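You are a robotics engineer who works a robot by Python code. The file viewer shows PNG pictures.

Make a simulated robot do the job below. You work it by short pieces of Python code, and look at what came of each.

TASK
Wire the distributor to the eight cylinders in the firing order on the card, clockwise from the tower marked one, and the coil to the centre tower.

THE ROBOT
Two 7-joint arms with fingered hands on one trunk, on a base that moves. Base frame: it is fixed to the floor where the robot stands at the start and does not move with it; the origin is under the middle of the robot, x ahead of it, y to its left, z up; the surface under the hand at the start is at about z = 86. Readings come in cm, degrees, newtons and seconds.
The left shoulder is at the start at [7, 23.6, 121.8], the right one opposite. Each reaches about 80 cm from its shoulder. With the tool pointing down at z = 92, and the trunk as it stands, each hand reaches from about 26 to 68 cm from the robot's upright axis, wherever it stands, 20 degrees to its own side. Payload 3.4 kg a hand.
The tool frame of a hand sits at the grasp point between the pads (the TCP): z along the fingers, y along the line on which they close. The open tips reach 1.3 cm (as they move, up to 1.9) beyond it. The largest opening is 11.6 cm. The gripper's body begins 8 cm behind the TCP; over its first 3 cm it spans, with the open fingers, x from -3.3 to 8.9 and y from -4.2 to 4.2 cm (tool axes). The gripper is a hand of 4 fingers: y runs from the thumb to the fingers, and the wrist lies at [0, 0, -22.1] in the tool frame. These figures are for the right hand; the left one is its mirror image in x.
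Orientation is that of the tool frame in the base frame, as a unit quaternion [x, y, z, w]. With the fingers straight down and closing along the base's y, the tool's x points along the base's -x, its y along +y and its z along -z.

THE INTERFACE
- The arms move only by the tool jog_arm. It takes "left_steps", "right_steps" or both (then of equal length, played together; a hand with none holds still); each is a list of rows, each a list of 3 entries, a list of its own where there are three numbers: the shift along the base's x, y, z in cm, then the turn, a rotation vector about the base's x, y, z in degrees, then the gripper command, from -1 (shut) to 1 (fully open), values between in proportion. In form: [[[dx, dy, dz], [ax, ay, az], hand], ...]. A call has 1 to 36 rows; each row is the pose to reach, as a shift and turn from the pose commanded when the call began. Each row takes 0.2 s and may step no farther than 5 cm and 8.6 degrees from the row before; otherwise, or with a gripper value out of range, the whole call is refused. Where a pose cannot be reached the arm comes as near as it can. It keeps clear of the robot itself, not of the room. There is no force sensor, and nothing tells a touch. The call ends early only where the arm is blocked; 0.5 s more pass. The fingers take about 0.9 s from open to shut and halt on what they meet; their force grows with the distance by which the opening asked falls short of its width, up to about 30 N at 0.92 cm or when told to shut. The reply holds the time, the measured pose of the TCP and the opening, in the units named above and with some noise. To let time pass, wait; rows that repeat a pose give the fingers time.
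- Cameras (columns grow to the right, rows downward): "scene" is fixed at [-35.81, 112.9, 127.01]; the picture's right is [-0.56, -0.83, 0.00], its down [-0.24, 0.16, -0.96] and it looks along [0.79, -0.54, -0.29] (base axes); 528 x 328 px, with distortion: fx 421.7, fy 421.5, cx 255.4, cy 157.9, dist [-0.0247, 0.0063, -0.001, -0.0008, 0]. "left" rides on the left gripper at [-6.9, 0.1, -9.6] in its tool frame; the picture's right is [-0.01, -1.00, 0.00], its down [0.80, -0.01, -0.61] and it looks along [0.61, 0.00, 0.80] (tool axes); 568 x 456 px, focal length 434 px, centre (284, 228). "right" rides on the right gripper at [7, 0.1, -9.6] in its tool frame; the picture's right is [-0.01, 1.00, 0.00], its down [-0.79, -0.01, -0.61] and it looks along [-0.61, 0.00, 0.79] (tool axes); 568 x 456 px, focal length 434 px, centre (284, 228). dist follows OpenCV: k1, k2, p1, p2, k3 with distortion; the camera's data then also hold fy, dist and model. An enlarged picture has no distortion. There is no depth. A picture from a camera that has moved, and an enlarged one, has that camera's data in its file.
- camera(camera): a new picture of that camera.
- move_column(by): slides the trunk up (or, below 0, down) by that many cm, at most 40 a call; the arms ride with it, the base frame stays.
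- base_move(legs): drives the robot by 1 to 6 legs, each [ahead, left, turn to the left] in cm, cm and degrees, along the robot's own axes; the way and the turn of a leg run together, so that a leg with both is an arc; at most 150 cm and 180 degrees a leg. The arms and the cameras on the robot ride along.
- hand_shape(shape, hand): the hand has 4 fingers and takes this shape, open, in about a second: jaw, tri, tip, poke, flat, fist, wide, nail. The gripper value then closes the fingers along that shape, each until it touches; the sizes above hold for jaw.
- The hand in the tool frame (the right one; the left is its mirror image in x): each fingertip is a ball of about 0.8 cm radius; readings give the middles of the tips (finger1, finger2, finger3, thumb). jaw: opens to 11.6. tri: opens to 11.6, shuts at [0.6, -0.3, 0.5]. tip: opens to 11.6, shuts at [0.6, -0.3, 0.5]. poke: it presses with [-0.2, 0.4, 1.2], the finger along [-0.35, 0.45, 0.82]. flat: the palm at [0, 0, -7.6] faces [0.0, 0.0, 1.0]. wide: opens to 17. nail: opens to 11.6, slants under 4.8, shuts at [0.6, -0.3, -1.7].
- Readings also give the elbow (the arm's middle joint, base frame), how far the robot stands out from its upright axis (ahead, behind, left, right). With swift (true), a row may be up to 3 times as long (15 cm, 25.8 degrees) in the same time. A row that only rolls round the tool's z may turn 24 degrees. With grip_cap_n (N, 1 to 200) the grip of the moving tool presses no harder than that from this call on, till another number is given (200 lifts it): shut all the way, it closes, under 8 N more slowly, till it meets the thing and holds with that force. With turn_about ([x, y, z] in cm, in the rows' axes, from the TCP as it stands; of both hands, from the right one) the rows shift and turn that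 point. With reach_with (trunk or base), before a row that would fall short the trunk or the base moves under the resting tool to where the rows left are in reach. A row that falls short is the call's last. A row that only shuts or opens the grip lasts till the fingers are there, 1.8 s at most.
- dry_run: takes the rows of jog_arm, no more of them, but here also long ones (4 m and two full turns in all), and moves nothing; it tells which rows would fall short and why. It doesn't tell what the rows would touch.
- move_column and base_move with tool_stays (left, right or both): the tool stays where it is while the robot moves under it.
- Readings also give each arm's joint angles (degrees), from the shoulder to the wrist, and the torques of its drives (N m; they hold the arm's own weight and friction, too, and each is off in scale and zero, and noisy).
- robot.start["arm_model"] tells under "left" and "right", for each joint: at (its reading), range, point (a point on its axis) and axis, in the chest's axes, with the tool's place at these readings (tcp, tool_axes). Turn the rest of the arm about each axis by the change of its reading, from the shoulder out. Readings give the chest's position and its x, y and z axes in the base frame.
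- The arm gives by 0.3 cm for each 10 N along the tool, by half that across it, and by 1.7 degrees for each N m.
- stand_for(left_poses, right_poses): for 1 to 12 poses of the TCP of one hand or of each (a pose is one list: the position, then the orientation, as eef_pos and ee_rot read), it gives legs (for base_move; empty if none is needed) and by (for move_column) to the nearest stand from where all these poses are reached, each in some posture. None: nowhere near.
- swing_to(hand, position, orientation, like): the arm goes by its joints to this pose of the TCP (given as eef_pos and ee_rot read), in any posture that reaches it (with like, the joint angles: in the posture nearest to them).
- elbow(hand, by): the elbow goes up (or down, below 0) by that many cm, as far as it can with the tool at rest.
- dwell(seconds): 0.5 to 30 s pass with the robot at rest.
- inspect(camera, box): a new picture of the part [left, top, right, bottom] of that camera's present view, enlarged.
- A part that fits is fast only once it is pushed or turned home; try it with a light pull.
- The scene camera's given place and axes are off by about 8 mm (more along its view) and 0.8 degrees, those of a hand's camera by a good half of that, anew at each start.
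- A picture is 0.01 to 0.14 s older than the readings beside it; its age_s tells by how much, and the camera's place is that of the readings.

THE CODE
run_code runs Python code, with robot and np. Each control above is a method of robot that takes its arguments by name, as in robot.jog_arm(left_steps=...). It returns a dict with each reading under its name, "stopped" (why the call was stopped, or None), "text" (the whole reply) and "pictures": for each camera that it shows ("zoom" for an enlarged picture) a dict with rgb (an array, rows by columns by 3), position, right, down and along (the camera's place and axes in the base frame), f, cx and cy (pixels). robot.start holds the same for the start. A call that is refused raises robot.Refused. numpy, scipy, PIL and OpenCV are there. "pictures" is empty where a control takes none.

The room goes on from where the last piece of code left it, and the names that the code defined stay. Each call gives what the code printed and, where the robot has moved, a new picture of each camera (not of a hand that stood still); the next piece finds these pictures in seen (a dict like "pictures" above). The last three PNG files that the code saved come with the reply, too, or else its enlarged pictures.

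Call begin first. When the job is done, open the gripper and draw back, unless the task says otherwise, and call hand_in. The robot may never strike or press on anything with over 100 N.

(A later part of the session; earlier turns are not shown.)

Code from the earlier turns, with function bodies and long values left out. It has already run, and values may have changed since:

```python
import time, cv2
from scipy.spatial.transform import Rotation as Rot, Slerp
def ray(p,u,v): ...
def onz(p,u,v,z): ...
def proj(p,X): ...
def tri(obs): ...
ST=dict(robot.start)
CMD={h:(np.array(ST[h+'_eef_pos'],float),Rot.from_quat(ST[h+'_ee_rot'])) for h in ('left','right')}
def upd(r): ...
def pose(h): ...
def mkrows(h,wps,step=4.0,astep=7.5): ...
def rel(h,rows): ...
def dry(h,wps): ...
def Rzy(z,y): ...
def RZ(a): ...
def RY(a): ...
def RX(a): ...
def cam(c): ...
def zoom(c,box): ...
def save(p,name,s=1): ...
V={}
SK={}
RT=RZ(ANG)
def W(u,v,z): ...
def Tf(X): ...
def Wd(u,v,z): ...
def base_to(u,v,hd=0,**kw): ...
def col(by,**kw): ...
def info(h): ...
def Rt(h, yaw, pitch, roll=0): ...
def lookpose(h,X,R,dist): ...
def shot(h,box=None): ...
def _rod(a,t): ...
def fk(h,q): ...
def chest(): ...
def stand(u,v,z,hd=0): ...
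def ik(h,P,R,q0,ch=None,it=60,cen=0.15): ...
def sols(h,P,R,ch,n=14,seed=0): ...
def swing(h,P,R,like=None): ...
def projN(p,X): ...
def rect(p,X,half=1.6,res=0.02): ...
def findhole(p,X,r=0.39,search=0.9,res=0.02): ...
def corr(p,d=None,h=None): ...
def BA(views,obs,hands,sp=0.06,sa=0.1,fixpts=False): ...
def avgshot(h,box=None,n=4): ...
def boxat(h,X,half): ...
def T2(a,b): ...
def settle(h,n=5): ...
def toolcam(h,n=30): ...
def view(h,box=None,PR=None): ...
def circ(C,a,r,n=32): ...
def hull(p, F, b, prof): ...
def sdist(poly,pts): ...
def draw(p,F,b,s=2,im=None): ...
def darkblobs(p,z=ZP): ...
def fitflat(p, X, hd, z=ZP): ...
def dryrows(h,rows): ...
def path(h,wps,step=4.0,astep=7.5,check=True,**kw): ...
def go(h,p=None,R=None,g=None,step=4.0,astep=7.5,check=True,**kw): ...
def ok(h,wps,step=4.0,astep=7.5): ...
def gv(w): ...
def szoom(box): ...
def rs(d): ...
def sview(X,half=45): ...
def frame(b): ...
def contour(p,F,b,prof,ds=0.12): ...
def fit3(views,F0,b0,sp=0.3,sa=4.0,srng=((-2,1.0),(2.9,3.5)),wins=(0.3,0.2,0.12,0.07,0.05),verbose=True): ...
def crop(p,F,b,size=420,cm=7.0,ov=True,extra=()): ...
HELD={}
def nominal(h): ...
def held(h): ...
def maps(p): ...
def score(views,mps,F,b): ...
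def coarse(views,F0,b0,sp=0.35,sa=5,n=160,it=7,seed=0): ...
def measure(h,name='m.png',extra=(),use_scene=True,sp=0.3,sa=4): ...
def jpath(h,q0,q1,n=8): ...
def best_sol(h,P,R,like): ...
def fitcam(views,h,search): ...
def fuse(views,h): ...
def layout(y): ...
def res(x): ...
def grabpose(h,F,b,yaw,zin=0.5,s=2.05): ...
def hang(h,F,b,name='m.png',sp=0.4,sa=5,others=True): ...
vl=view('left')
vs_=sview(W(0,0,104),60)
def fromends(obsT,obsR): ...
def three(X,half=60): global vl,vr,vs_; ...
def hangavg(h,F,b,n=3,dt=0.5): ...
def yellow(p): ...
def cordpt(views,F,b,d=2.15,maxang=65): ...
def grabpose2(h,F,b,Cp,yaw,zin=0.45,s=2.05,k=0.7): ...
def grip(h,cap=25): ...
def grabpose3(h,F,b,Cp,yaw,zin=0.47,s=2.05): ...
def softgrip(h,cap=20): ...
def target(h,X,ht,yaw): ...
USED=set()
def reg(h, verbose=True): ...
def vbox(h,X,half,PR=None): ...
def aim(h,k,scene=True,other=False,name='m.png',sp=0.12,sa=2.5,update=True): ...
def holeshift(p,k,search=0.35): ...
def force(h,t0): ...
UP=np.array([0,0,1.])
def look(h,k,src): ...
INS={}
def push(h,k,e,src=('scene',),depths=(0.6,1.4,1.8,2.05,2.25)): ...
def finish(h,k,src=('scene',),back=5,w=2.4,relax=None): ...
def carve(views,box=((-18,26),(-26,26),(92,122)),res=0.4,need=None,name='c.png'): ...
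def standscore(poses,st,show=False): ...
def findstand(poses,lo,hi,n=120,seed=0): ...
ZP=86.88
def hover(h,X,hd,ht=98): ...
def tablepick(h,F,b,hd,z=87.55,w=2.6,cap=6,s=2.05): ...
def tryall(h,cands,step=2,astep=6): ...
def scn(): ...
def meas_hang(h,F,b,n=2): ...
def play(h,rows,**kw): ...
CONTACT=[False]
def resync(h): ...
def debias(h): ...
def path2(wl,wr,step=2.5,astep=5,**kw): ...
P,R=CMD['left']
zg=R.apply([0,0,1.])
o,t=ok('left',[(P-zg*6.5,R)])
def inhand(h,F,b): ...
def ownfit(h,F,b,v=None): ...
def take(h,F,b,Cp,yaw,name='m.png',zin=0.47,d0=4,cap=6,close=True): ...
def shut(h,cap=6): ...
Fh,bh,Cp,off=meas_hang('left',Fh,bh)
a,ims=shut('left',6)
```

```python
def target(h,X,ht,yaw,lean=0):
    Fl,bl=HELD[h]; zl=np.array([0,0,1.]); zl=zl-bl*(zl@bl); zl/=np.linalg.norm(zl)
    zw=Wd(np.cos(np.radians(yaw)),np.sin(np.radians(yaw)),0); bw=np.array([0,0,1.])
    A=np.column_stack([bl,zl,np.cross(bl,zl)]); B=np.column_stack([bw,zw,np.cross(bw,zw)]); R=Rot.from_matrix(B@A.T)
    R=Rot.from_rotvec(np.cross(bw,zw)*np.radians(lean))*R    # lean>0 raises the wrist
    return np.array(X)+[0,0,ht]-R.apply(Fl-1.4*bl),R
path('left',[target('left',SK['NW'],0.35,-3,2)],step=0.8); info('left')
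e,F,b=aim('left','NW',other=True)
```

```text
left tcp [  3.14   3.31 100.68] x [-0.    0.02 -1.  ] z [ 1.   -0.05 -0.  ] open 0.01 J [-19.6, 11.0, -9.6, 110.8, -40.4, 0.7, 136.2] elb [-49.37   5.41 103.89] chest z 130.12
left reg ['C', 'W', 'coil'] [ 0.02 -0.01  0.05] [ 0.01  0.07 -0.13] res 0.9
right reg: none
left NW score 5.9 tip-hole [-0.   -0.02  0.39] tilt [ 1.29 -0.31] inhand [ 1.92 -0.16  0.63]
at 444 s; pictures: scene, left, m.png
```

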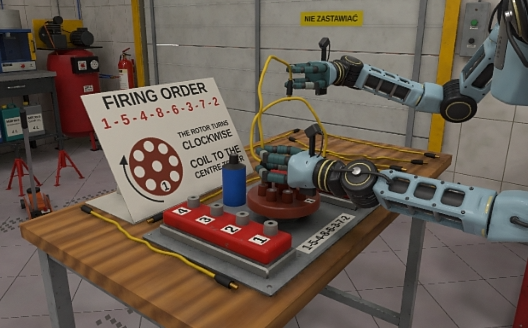

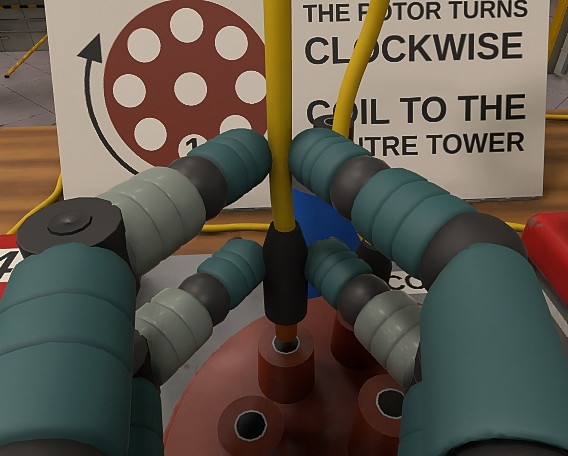

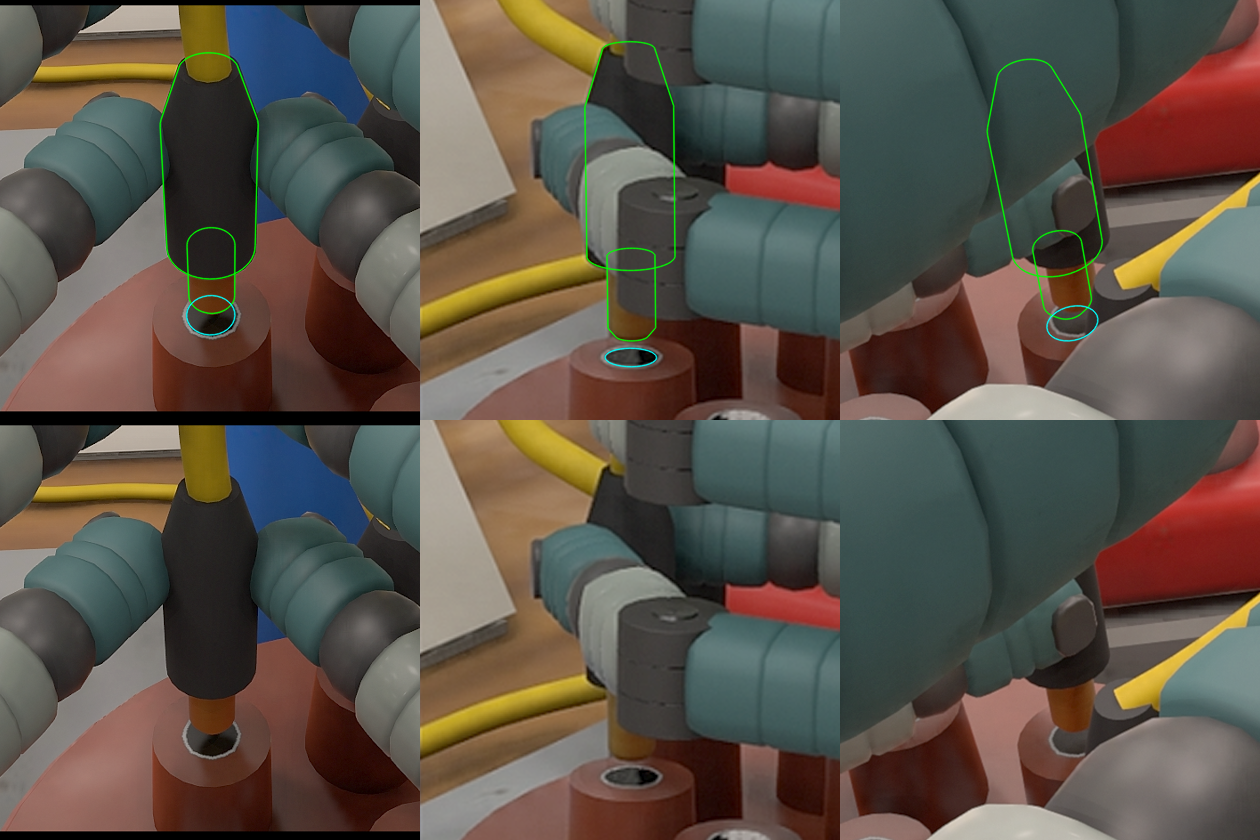

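```python
def push(h,k,e,src=None,depths=(1.3,1.8,2.05,2.2)):
    src=src or (h,'scene'); CONTACT[0]=True
    P0,R0=CMD[h]; P0=P0-RT.apply(e); INS[h]=(P0,R0); ims=[]
    go(h,P0+[0,0,max(0.15,e[2]-0.1)],R0,check=False); t0=np.array(ST[h+'_joint torques'])
    path(h,[(P0-[0,0,0.45],R0)],step=0.25,check=False); f=force(h,t0); print(0.45,RT.inv().apply(pose(h)[0]-CMD[h][0]),f.round(1)); ims.append(np.vstack([look(h,k,s_) for s_ in src]))
    if f[2]<7:
        go(h,g=-1,grip_cap_n=30)
        for dz in depths:
            path(h,[(P0-[0,0,dz],R0)],step=0.3,check=False); er=RT.inv().apply(pose(h)[0]-CMD[h][0]); f=force(h,t0); print(dz,er,f.round(1))
            ims.append(np.vstack([look(h,k,s_) for s_ in src]))
            if f[2]>25: print('too much load'); break
    INS[h+'t0']=t0; INS[h+'f']=f[2]; save(np.hstack(ims),'m.png')
def finish(h,k,src=None,back=5,w=2.3,pull=0.2):
    src=src or (h,'scene'); P0,R0=INS[h]; ims=[]; t0=INS[h+'t0']
    z0=CMD[h][0][2]+np.clip(INS[h+'f']*0.034,0,0.8)
    go(h,[P0[0],P0[1],z0],R0,step=0.3,check=False); f=force(h,t0); print('relaxed',f.round(1))
    z1=z0+np.clip((f[2]+4)*0.04,0,0.35)
    go(h,[P0[0],P0[1],z1],R0,step=0.3,check=False); print('pull',RT.inv().apply(pose(h)[0]-CMD[h][0]),force(h,t0).round(1))
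    ims.append(np.vstack([look(h,k,s_) for s_ in src]))
    go(h,[P0[0],P0[1],z1-0.18],R0,check=False); go(h,g=gv(w)); CONTACT[0]=False
    zh=R0.apply([0,0,1.]); zh[2]=min(zh[2],0)
    go(h,CMD[h][0]-zh*back+[0,0,0.5],R0,step=1.5); USED.add(k)
    ims.append(np.vstack([look(h,k,s_) for s_ in src])); ims.append(np.vstack([crop(vbox(h,SK[k]+UP,100,reg(h,False)),SK[k],UP,size=320),crop(sview(SK[k]+UP,44),SK[k],UP,size=320)][:len(src)])); save(np.hstack(ims),'f.png')
push('left','NW',np.array([0,0,0.39]))
```

```text
0.45 [-0.07 -0.07  0.09] [1.5 0.  2.9]
1.3 [0.04 0.   0.48] [-3.1  1.  10.6]
1.8 [ 0.08 -0.03  0.63] [-1.9  1.  17.5]
2.05 [0.11 0.01 0.55] [-2.4  1.3 15.3]
2.2 [0.1  0.01 0.69] [ 0.1  0.8 16.9]
at 449 s; pictures: scene, right, left, m.png
```

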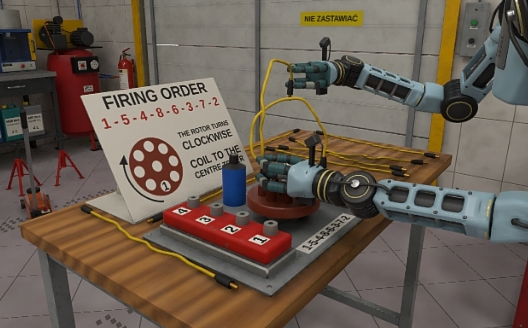

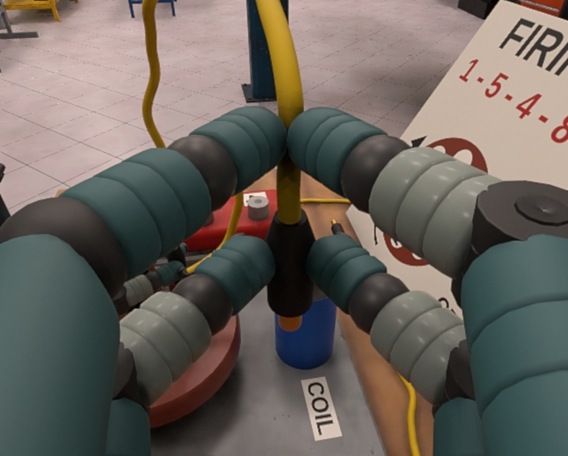

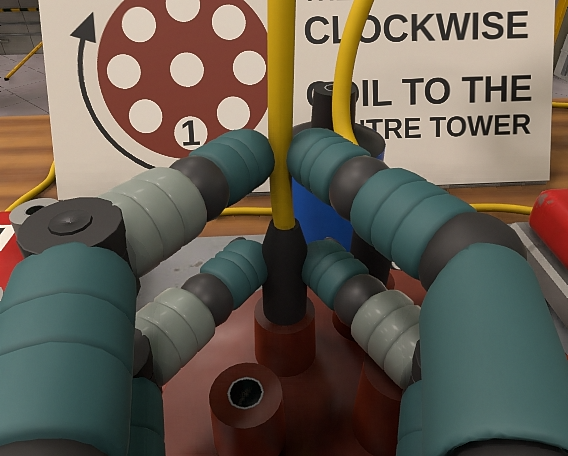

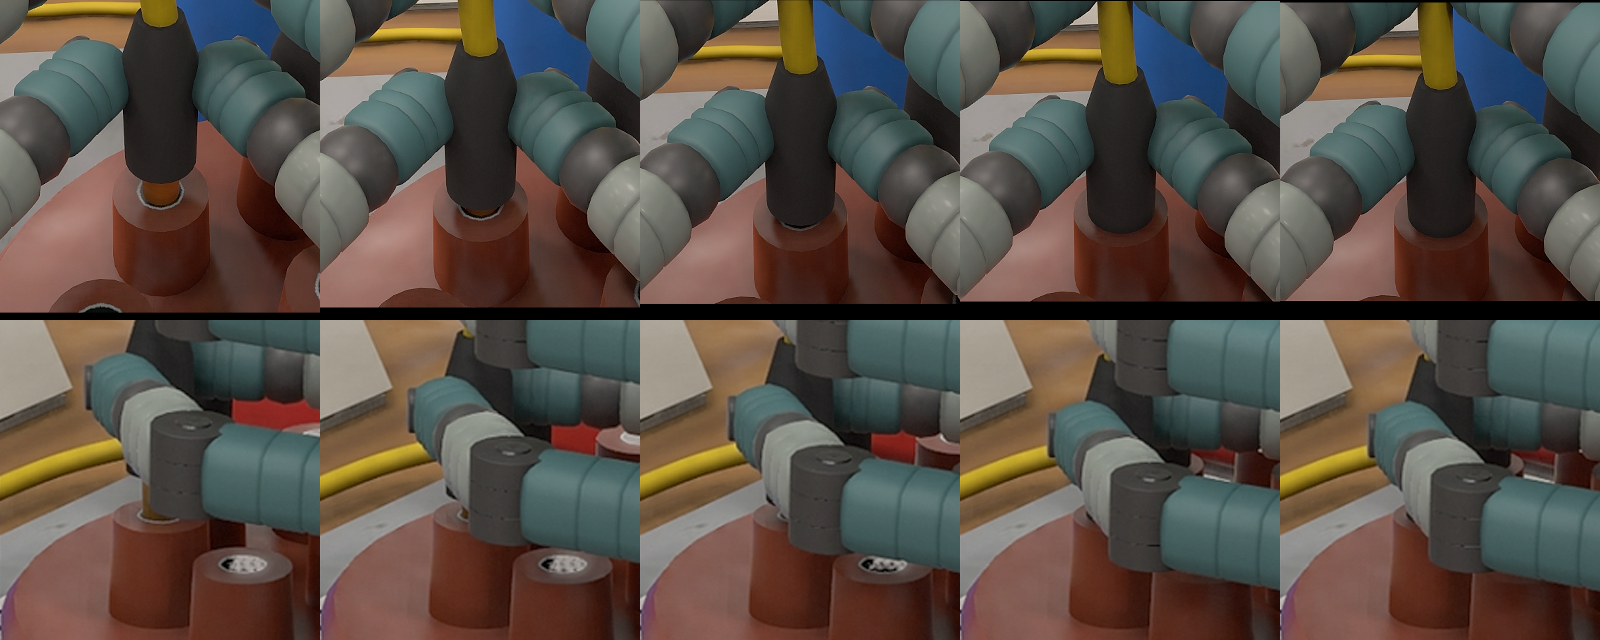

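```python
finish('left','NW',back=4.5)
info('left')
```

```text
relaxed [ 0.5 -0.2  7.4]
pull [ 0.02  0.02 -0.2 ] [-1.3 -0.6 -2.1]
left tcp [-1.31  3.42 99.27] x [-0.    0.02 -1.  ] z [ 1.   -0.06 -0.  ] open 2.39 J [-29.1, 6.9, -4.9, 114.4, -45.3, 7.9, 137.5] elb [-53.04   3.06 104.86] chest z 130.14
at 453 s; pictures: scene, right, left, f.png
```

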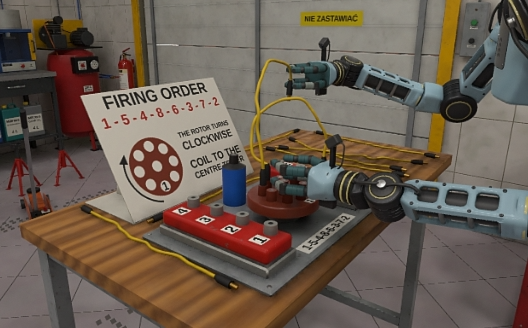

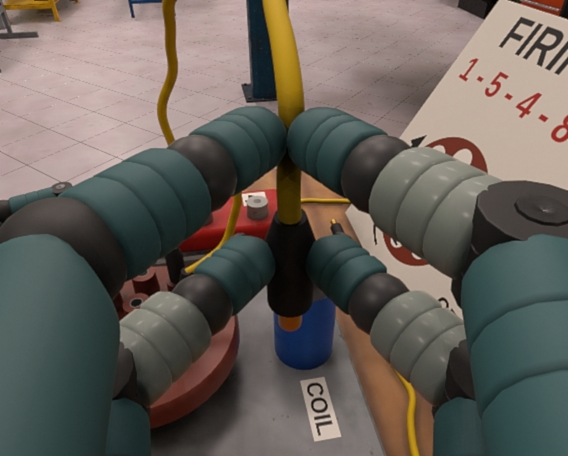

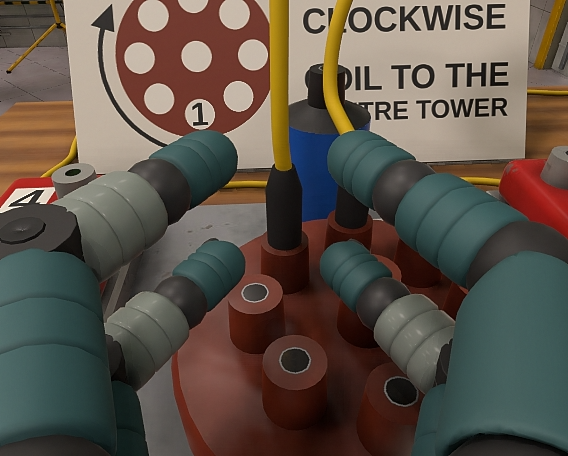

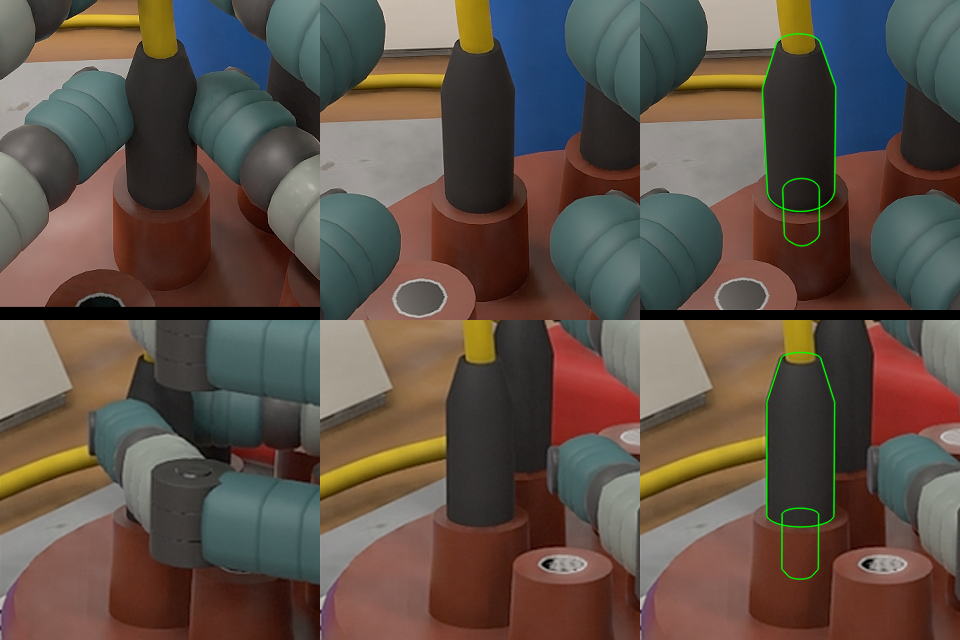

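```python
path('left',[(W(-6,2,101),Rt('left',-3,88)),(W(-10,-3,103),Rt('left',-20,90))],step=2.5)
F,b=held('right'); HELD['right']=(np.array([-3.95,0,1.1]),np.array([0.985,0,-0.17]))
path('right',[(W(15,-19,109),Rt('right',78,85)),target('right',SK['c8'],3,78)],step=1.5); debias('right'); info('right')
e,F,b=aim('right','c8',sp=0.3,sa=5)
```

```text
debias right 1 [-0.09 -0.06 -0.06] [ 0.02 -0.15 -0.04]
right tcp [ 12.06 -15.79 102.3 ] x [0.03 0.17 0.99] z [ 0.21  0.96 -0.17] open 0.01 J [23.2, 19.6, -23.9, 78.0, 101.3, -51.6, 11.4] elb [-20.03 -50.29 107.12] chest z 130.13
right reg: none
right c8 score 5.4 tip-hole [-0.09 -0.23  2.84] tilt [1.1  6.15] inhand [-2.02  0.03  0.98]
at 458 s; pictures: scene, right, left, m.png
```

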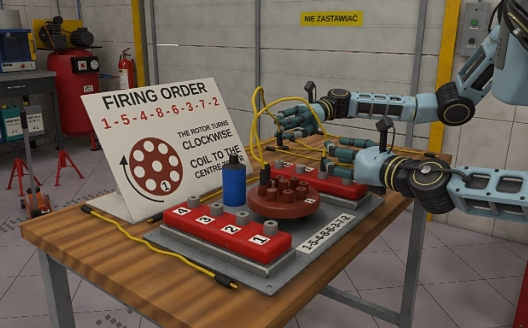

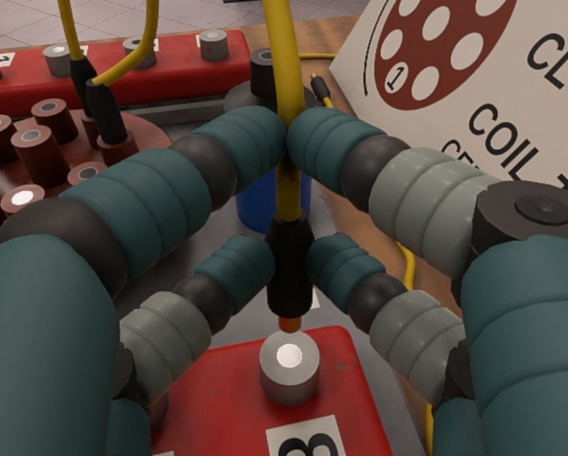

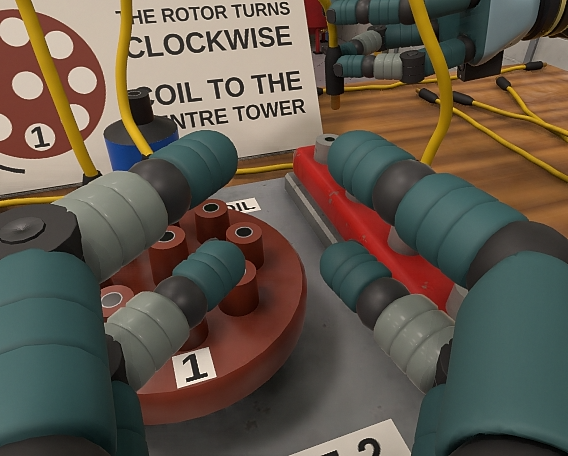

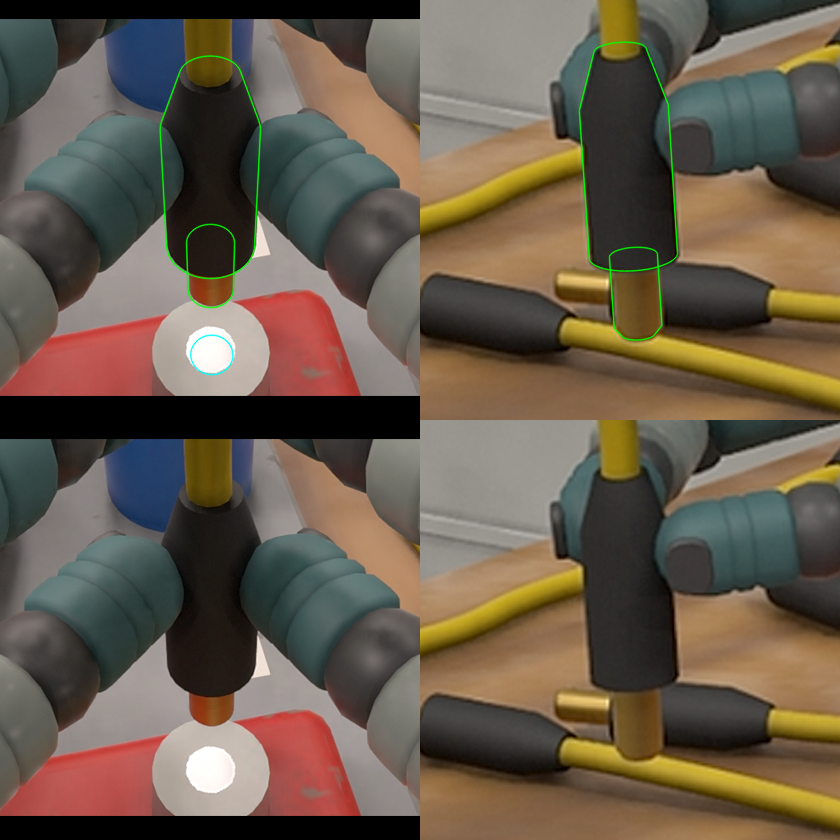

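```python
def findhole(p,X,r=0.41,search=0.9,res=0.02):
    uv=proj(p,X); H,Wd_=p['rgb'].shape[:2]
    if not(12<uv[0]<Wd_-12 and 12<uv[1]<H-12): return None
    half=search+r+0.25
    im=rect(p,X,half,res).astype(np.float32).mean(2); n=im.shape[0]//2
    k=int((r+0.2)/res); g=np.arange(-k,k+1)*res; rr=np.hypot(*np.meshgrid(g,g))
    ker=np.exp(-((rr-r-0.06)/0.045)**2); ker/=ker.sum(); k2=np.exp(-((rr-r+0.09)/0.06)**2); k2/=k2.sum()
    sc=cv2.filter2D(im,-1,(ker-k2).astype(np.float32))
    if im[n-8:n+9,n-8:n+9].mean()>205:
        ker=np.exp(-((rr-0.58)/0.045)**2); ker/=ker.sum(); k2=np.exp(-((rr-0.40)/0.06)**2); k2/=k2.sum(); sc=cv2.filter2D(im,-1,(k2-ker).astype(np.float32))
    m=int(search/res); sub=sc[n-m:n+m+1,n-m:n+m+1]; i,j=np.unravel_index(sub.argmax(),sub.shape)
    Xf=np.array(X)+RT.apply([-(i-m)*res,-(j-m)*res,0])
    return proj(p,Xf),float(sub.max()),Xf
go('left',g=1)
path('right',[target('right',SK['c8'],1.3,78)],step=1,astep=3); e,F,b=aim('right','c8',other=True)
path('right',[target('right',SK['c8'],0.35,78)],step=1,astep=3); e,F,b=aim('right','c8',other=True)
```

```text
right reg ['C', 'NE'] [-0.02 -0.03  0.  ] [0.   0.01 0.03] res 0.3
left reg ['C', 'NE', 'E', 'SE', 'S', 'SW', 'coil', 'c7'] [ 0.13 -0.02  0.02] [-0.09 -0.03  0.13] res 0.6
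right c8 score 6.9 tip-hole [-0.03 -0.06  1.3 ] tilt [0.31 0.01] inhand [-2.02  0.03  0.92]
right reg ['NE'] [-0.07  0.03  0.09] [0.02 0.03 0.02] res 0.1
left reg ['C', 'NE', 'E', 'SE', 'S', 'SW', 'coil', 'c7'] [ 0.14 -0.02  0.02] [-0.08 -0.03  0.14] res 0.5
right c8 score 9.1 tip-hole [-0.07  0.07  0.43] tilt [ 0.36 -1.2 ] inhand [-1.94 -0.02  0.9 ]
at 460 s; pictures: scene, right, left, m.png
```

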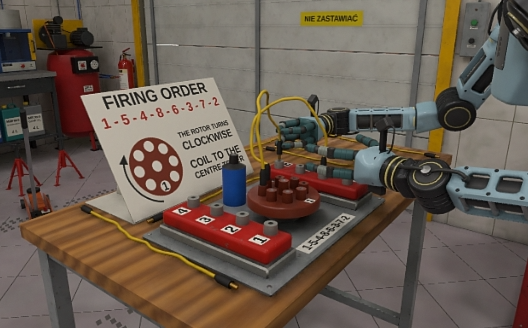

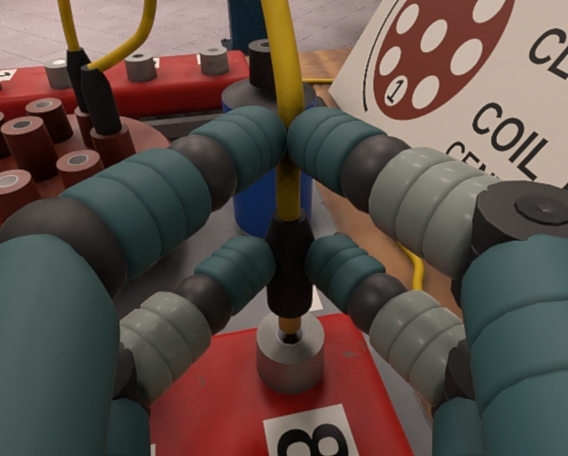

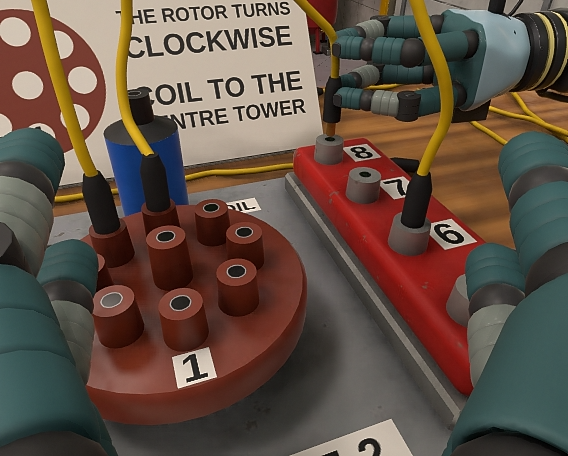

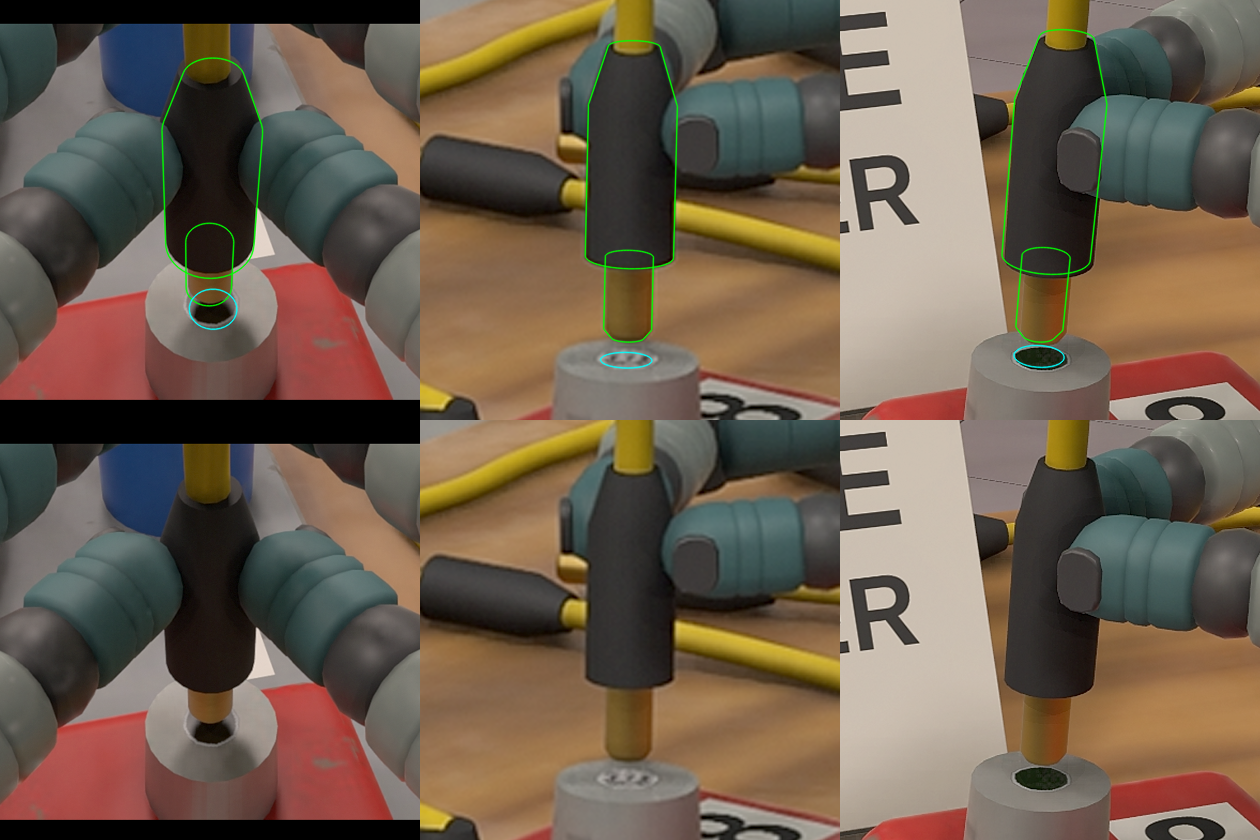

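```python
def start(h,k,e,depth=0.85,src=None):
    src=src or (h,'scene'); CONTACT[0]=True; P0,R0=CMD[h]; P0=P0-RT.apply(e); INS[h]=(P0,R0); ims=[]
    go(h,P0+[0,0,max(0.15,e[2]-0.1)],R0,check=False); t0=np.array(ST[h+'_joint torques']); INS[h+'t0']=t0
    for dz in (0.45,depth):
        path(h,[(P0-[0,0,dz],R0)],step=0.2,check=False); f=force(h,t0); print(dz,RT.inv().apply(pose(h)[0]-CMD[h][0]),f.round(1)); ims.append(np.vstack([look(h,k,s_) for s_ in src]))
        if f[2]>8: break
    return ims
def regrip(h,k,shift,src=None):
    src=src or (h,'scene'); P0,R0=INS[h]; z=R0.apply([0,0,1.]); z[2]=0; z/=np.linalg.norm(z)
    go(h,CMD[h][0]+[0,0,0.12],R0,check=False); go(h,g=gv(1.9)); go(h,CMD[h][0]+z*shift,R0,check=False); INS[h]=(P0+z*shift,R0)
    a=np.vstack([look(h,k,s_) for s_ in src]); grip(h,6); return [a,np.vstack([look(h,k,s_) for s_ in src])]
def home(h,k,depths=(1.3,1.8,2.05,2.2),src=None):
    src=src or (h,'scene'); P0,R0=INS[h]; t0=INS[h+'t0']; go(h,g=-1,grip_cap_n=30); ims=[]; CONTACT[0]=True
    for dz in depths:
        path(h,[(P0-[0,0,dz],R0)],step=0.3,check=False); er=RT.inv().apply(pose(h)[0]-CMD[h][0]); f=force(h,t0); print(dz,er,f.round(1))
        ims.append(np.vstack([look(h,k,s_) for s_ in src]))
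        if f[2]>25: print('too much load'); break
    INS[h+'f']=f[2]; save(np.hstack(ims),'m.png')
ims=start('right','c8',np.array([0,0,0.4]),src=('right','left'))
ims+=regrip('right','c8',0.48,src=('right','left')); save(np.hstack(ims),'m.png')
```

```text
0.45 [-0.05 -0.15  0.13] [-0.5 -1.8  3.7]
0.85 [ 0.03 -0.08  0.19] [-1.1 -2.2  4.9]
gap plug 2.84 gap cord 1.42 mid -0.02
at 467 s; pictures: scene, right, m.png
```

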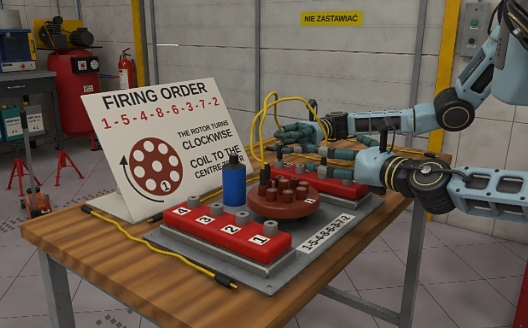

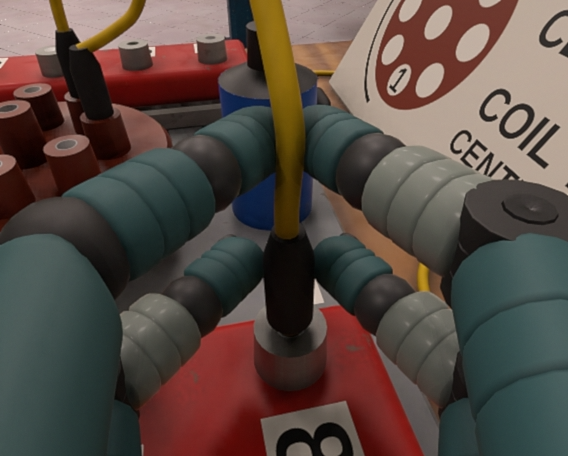

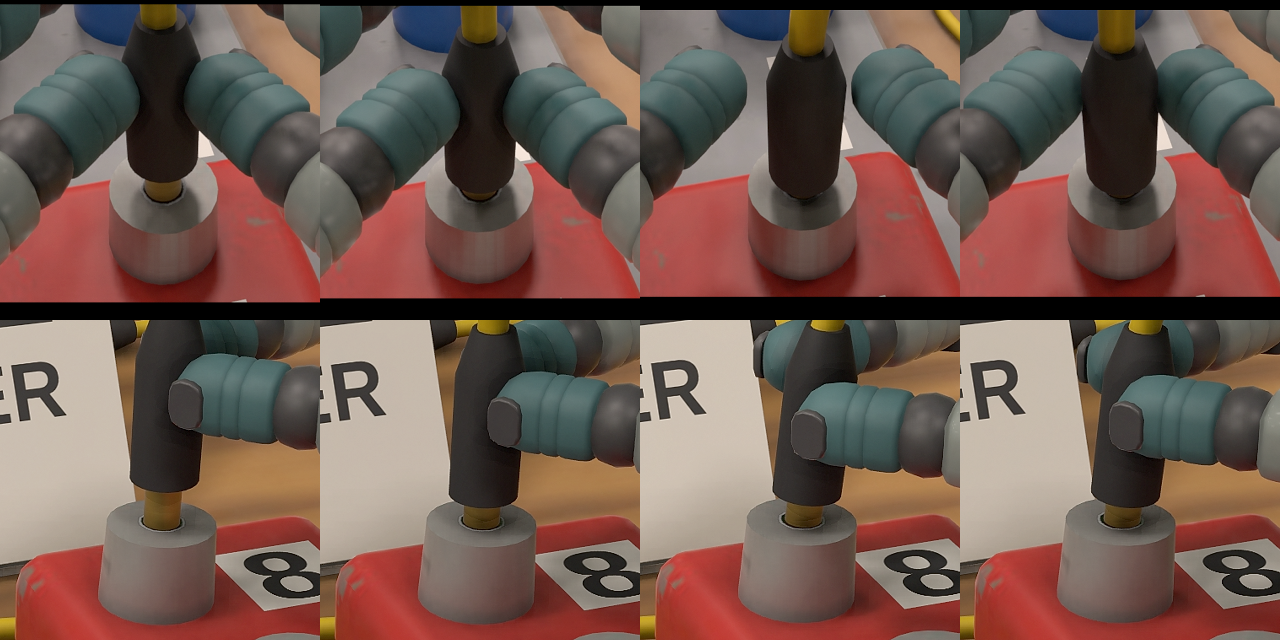

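```python
home('right','c8',src=('right','left'))
```

```text
1.3 [-0.1  -0.04  0.44] [ 0.5 -0.6 12. ]
1.8 [-0.11  0.02  0.77] [ 2.  -0.1 19.7]
2.05 [-0.1  -0.04  0.73] [ 2.2  0.  18.4]
2.2 [-0.1  -0.04  0.87] [ 2.  -0.6 19.2]
at 470 s; pictures: scene, right, left, m.png
```

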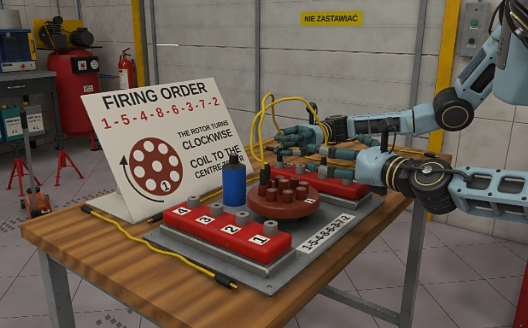

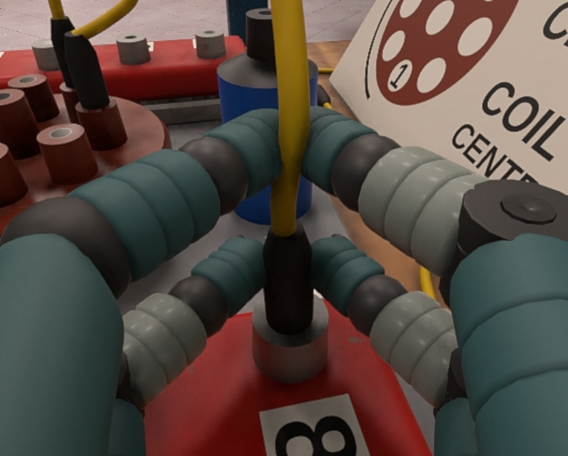

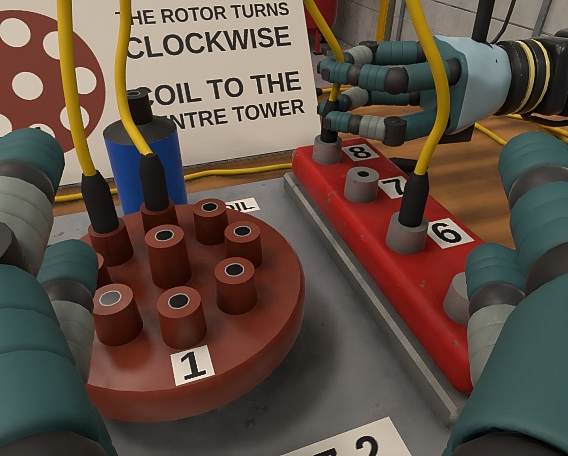

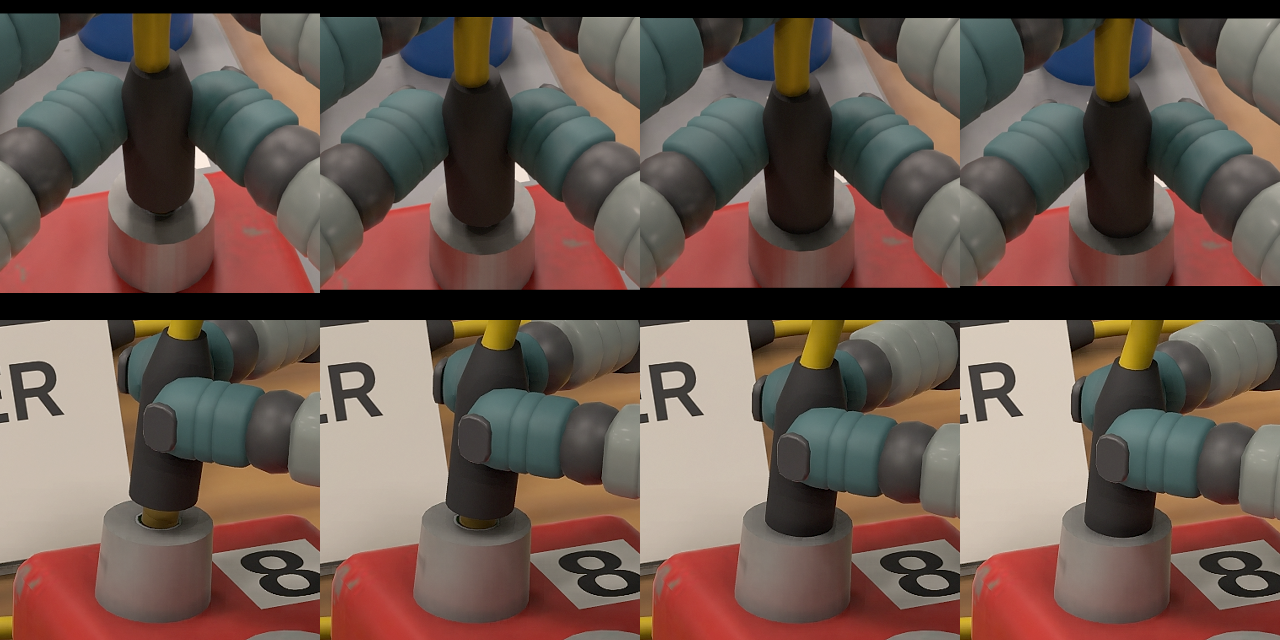

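```python
finish('right','c8',w=2.8)
go('right',W(6,-32,110),Rt('right',80,75),g=1); upd(robot.dwell(seconds=1))
save(sview(W(5,-3,102),90),'s.png',1.5)
```

```text
relaxed [ 0.  -1.   5.6]
pull [ 0.02 -0.02 -0.17] [-1.2 -0.7 -7.3]
at 478 s; pictures: scene, right, left, f.png, s.png
```

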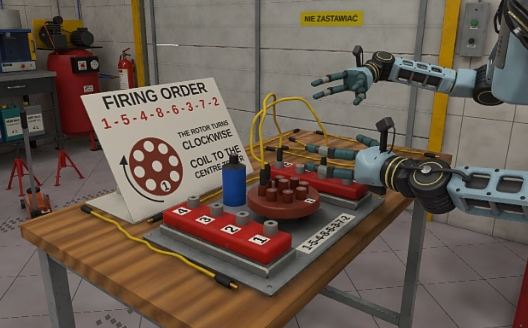

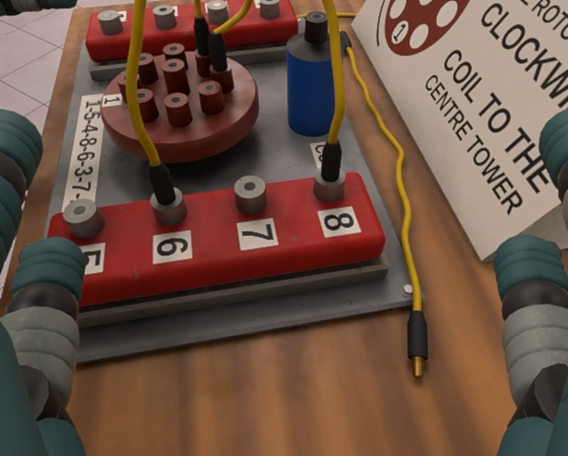

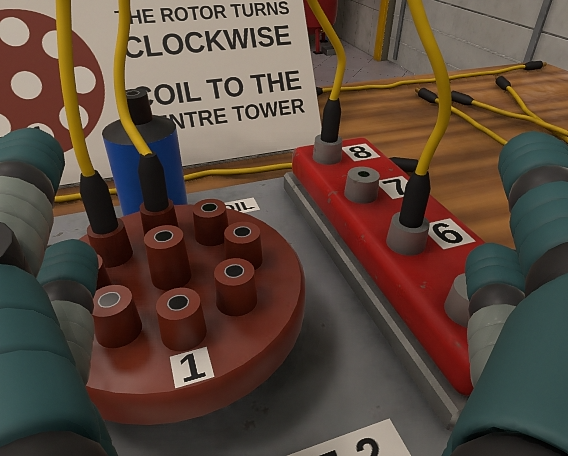

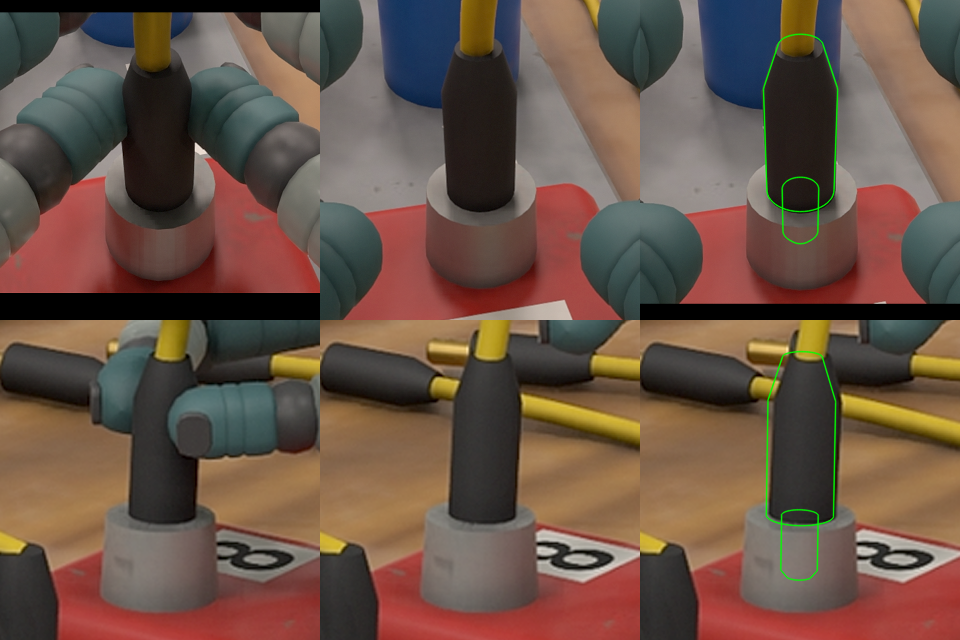

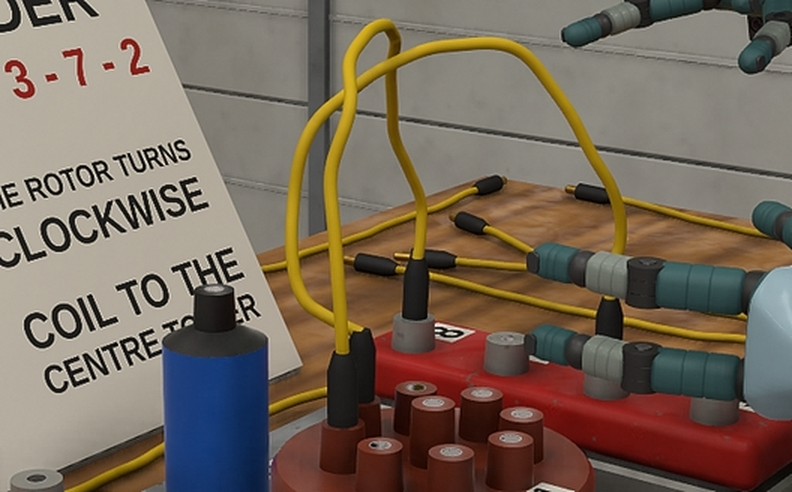

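```python
PA=[('right','pick',W(-7,-43,87.5),Rt('right',0,0)),('right','hov',W(-5,-43,98),Rt('right',0,0)),('right','hang',W(-1,-37,140),Rt('right',80,90)),('left','take',W(1.5,-23.5,112),Rt('left',10,90)),('left','off',W(-5,-25,112),Rt('left',10,90))]
sA=findstand(PA,(-62,-48,118,-10),(-40,-15,141,35),n=75)
PL=[('right','NE',W(3.2,-3.1,99),Rt('right',5,90)),('right','back',W(-8,-3,102),Rt('right',5,90)),('left','c3',W(5.8,16,98),Rt('left',-80,90)),('left','c4',W(12.2,16,98),Rt('left',-75,90)),('left','hold',W(4,17,114),Rt('left',-70,90)),('right','W',W(0.2,4.4,99),Rt('right',0,90))]
sL=findstand(PL,(-58,0,118,-35),(-44,32,138,5),n=75)
```

```text
[-58. -30. 130.  -9.] 23.7
   right pick [ 51.   7. -62.  59.  47. -86. 125.] 0.0 29 [-32.87 -58.65 113.52]
   right hov [ 71.  11. -77.  64.  69. -90. 132.] 0.0 25 [-29.46 -61.16 121.21]
   right hang [ 69.  10. -21.  67. 106. -74.  42.] 0.0 33 [-29.4  -62.13 122.25]
   left take [  3.  -2. -26. 110. -68. -50. 148.] 0.0 21 [-44.06 -10.75 102.53]
   left off [ -5.   1. -35. 119. -75. -57. 151.] 0.0 21 [-47.86  -9.11 102.15]
[-53.  32. 131. -32.] 29.0
   right NE [ 44.  17. -73.  57.  61.  22.  81.] 0.0 32 [-46.44  -6.96 111.84]
   right back [ 17.  34. -48.  95.  66.   9.  60.] 0.0 49 [-59.69  -8.24 108.37]
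   left c3 [ 46.  50. -87.  71.  38.  42. 116.] 0.0 46 [-12.64  56.55 117.1 ]
   left c4 [ 50.  43. -88.  55.  38.  45. 122.] 0.0 30 [-11.81  53.02 116.73]
   left hold [ 29.  68. -51. 112.  70.  11.  85.] 0.0 32 [-15.64  64.93 120.93]
   right W [ 14.   2. -37.  74.  35.   6.  65.] 0.0 25 [-51.88   3.6  104.69]
at 478 s; pictures: none, as the robot has not moved
```

```python
go('left',W(-12,-3,106),Rt('left',-10,90))
base_to(-56,-29,-2); info('left'); info('right')
XC=onz(corr(V['c'],h='left'),311,381,ZP); print(Tf(XC))
F,b,hd=hover('right',XC,0); info('right')
```

```text
base [-56.03 -28.86] -2.0
left tcp [-19.76 -17.08 105.97] x [ 0. -0. -1.] z [ 0.92 -0.38  0.  ] open 11.49 J [-55.7, 10.4, -8.3, 139.0, -43.3, 10.2, 131.8] elb [-68.9   -0.8  112.63] chest z 130.35
right tcp [ -8.38 -49.25 109.9 ] x [0.1  0.24 0.97] z [ 0.37  0.89 -0.26] open 11.5 J [4.3, 46.2, -3.6, 104.8, 113.4, -62.0, 22.3] elb [-46.22 -72.79 111.6 ] chest z 130.35
[ -9.13 -44.09  86.88]
plug [-10.82 -44.42  86.88] hd 2.2 rms 0.4 off -1.72
right tcp [ -4.52 -43.9   98.03] x [ 1.   -0.   -0.01] z [-0.01  0.   -1.  ] open 5.93 J [50.2, 21.0, -49.2, 81.8, 49.2, -104.1, 130.1] elb [-29.02 -61.37 114.85] chest z 130.29
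at 485 s; pictures: scene, right, left, f.png
```

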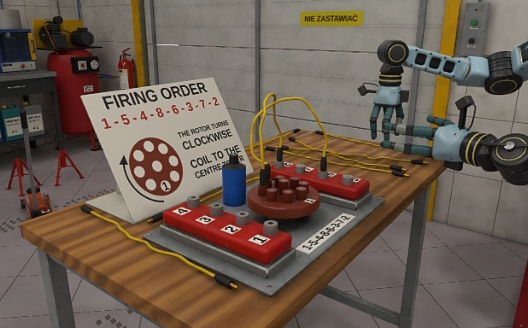

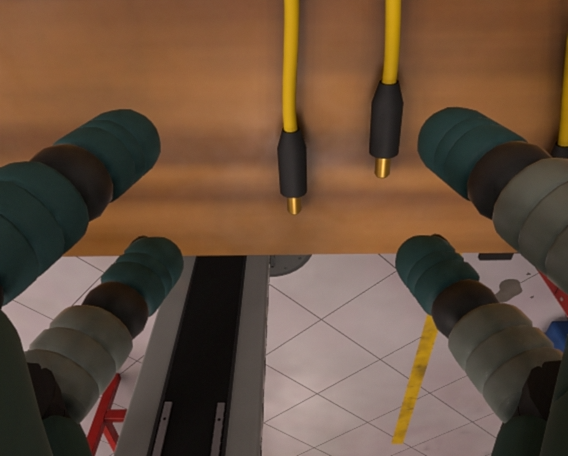

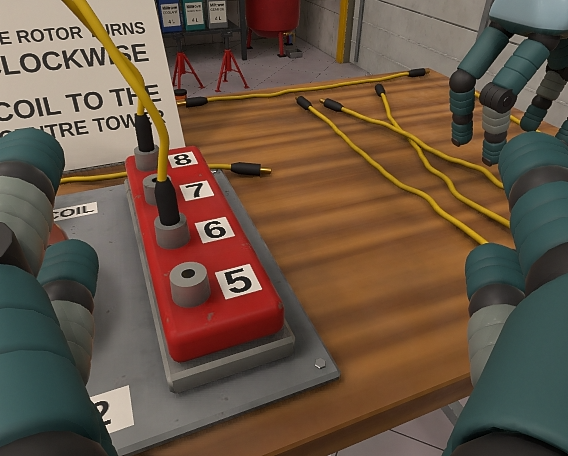

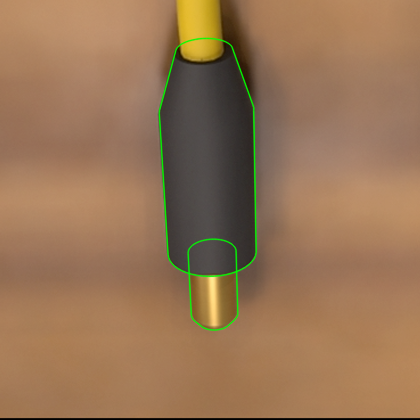

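```python
def tablepick(h,F,b,hd,z=87.5,w=2.6,cap=6,s=2.15):
    Rg=Rt(h,hd,0); Pg=F+b*(s+1.9); c0=CMD[h][0].copy()
    for zz in (95,92,90): path(h,[([Pg[0],Pg[1],zz],Rg,gv(w))])
    debias(h); v=vbox(h,F+1.2*b,120); F,b,hd=fitflat(v,F+1.7*b,hd,ZP); Rg=Rt(h,hd,0); Pg=F+b*(s+1.9)
    path(h,[([Pg[0],Pg[1],88.4],Rg),([Pg[0],Pg[1],z],Rg)],step=1.5)
    print('z err',round(pose(h)[0][2]-z,2)); go(h,g=gv(2.0)); v=vbox(h,F+1.2*b,120); a=grip(h,cap); v2=vbox(h,F+1.2*b,120)
    HELD[h]=(Rg.inv().apply(F-CMD[h][0]),Rg.inv().apply(b))
    go(h,[Pg[0],Pg[1],91],step=1); v3=vbox(h,held(h)[0]+1.2*b,120)
    save(np.hstack([crop(v,F,b),crop(v2,F,b),crop(v3,*held(h))]),'m.png'); return a
a=tablepick('right',F,b,hd)
if a:
    w=tryall('right',[[(W(-2,-43,102),Rt('right',15,15)),(W(2,-41,120),Rt('right',50,55)),(W(1,-38,134),Rt('right',75,85)),(W(-1,-37,140),Rt('right',80,90))]])
    if w: path('right',w,step=2,astep=6); info('right')
    upd(robot.dwell(seconds=2))
```

```text
debias right 4 [0.2  0.08 0.01] [0.04 0.38 0.  ]
plug [-10.67 -44.2   86.88] hd 1.9 rms 0.42 off -1.28
z err 0.12
gap plug 2.6 gap cord 1.82 mid 0.08
0 every row is in reach
right tcp [ -1.02 -36.95 140.04] x [-0. -0.  1.] z [0.18 0.98 0.  ] open 0.11 J [58.3, 21.1, -14.2, 86.1, 106.1, -72.9, 50.9] elb [-26.82 -62.91 119.08] chest z 130.32
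at 500 s; pictures: scene, right, left, m.png
```

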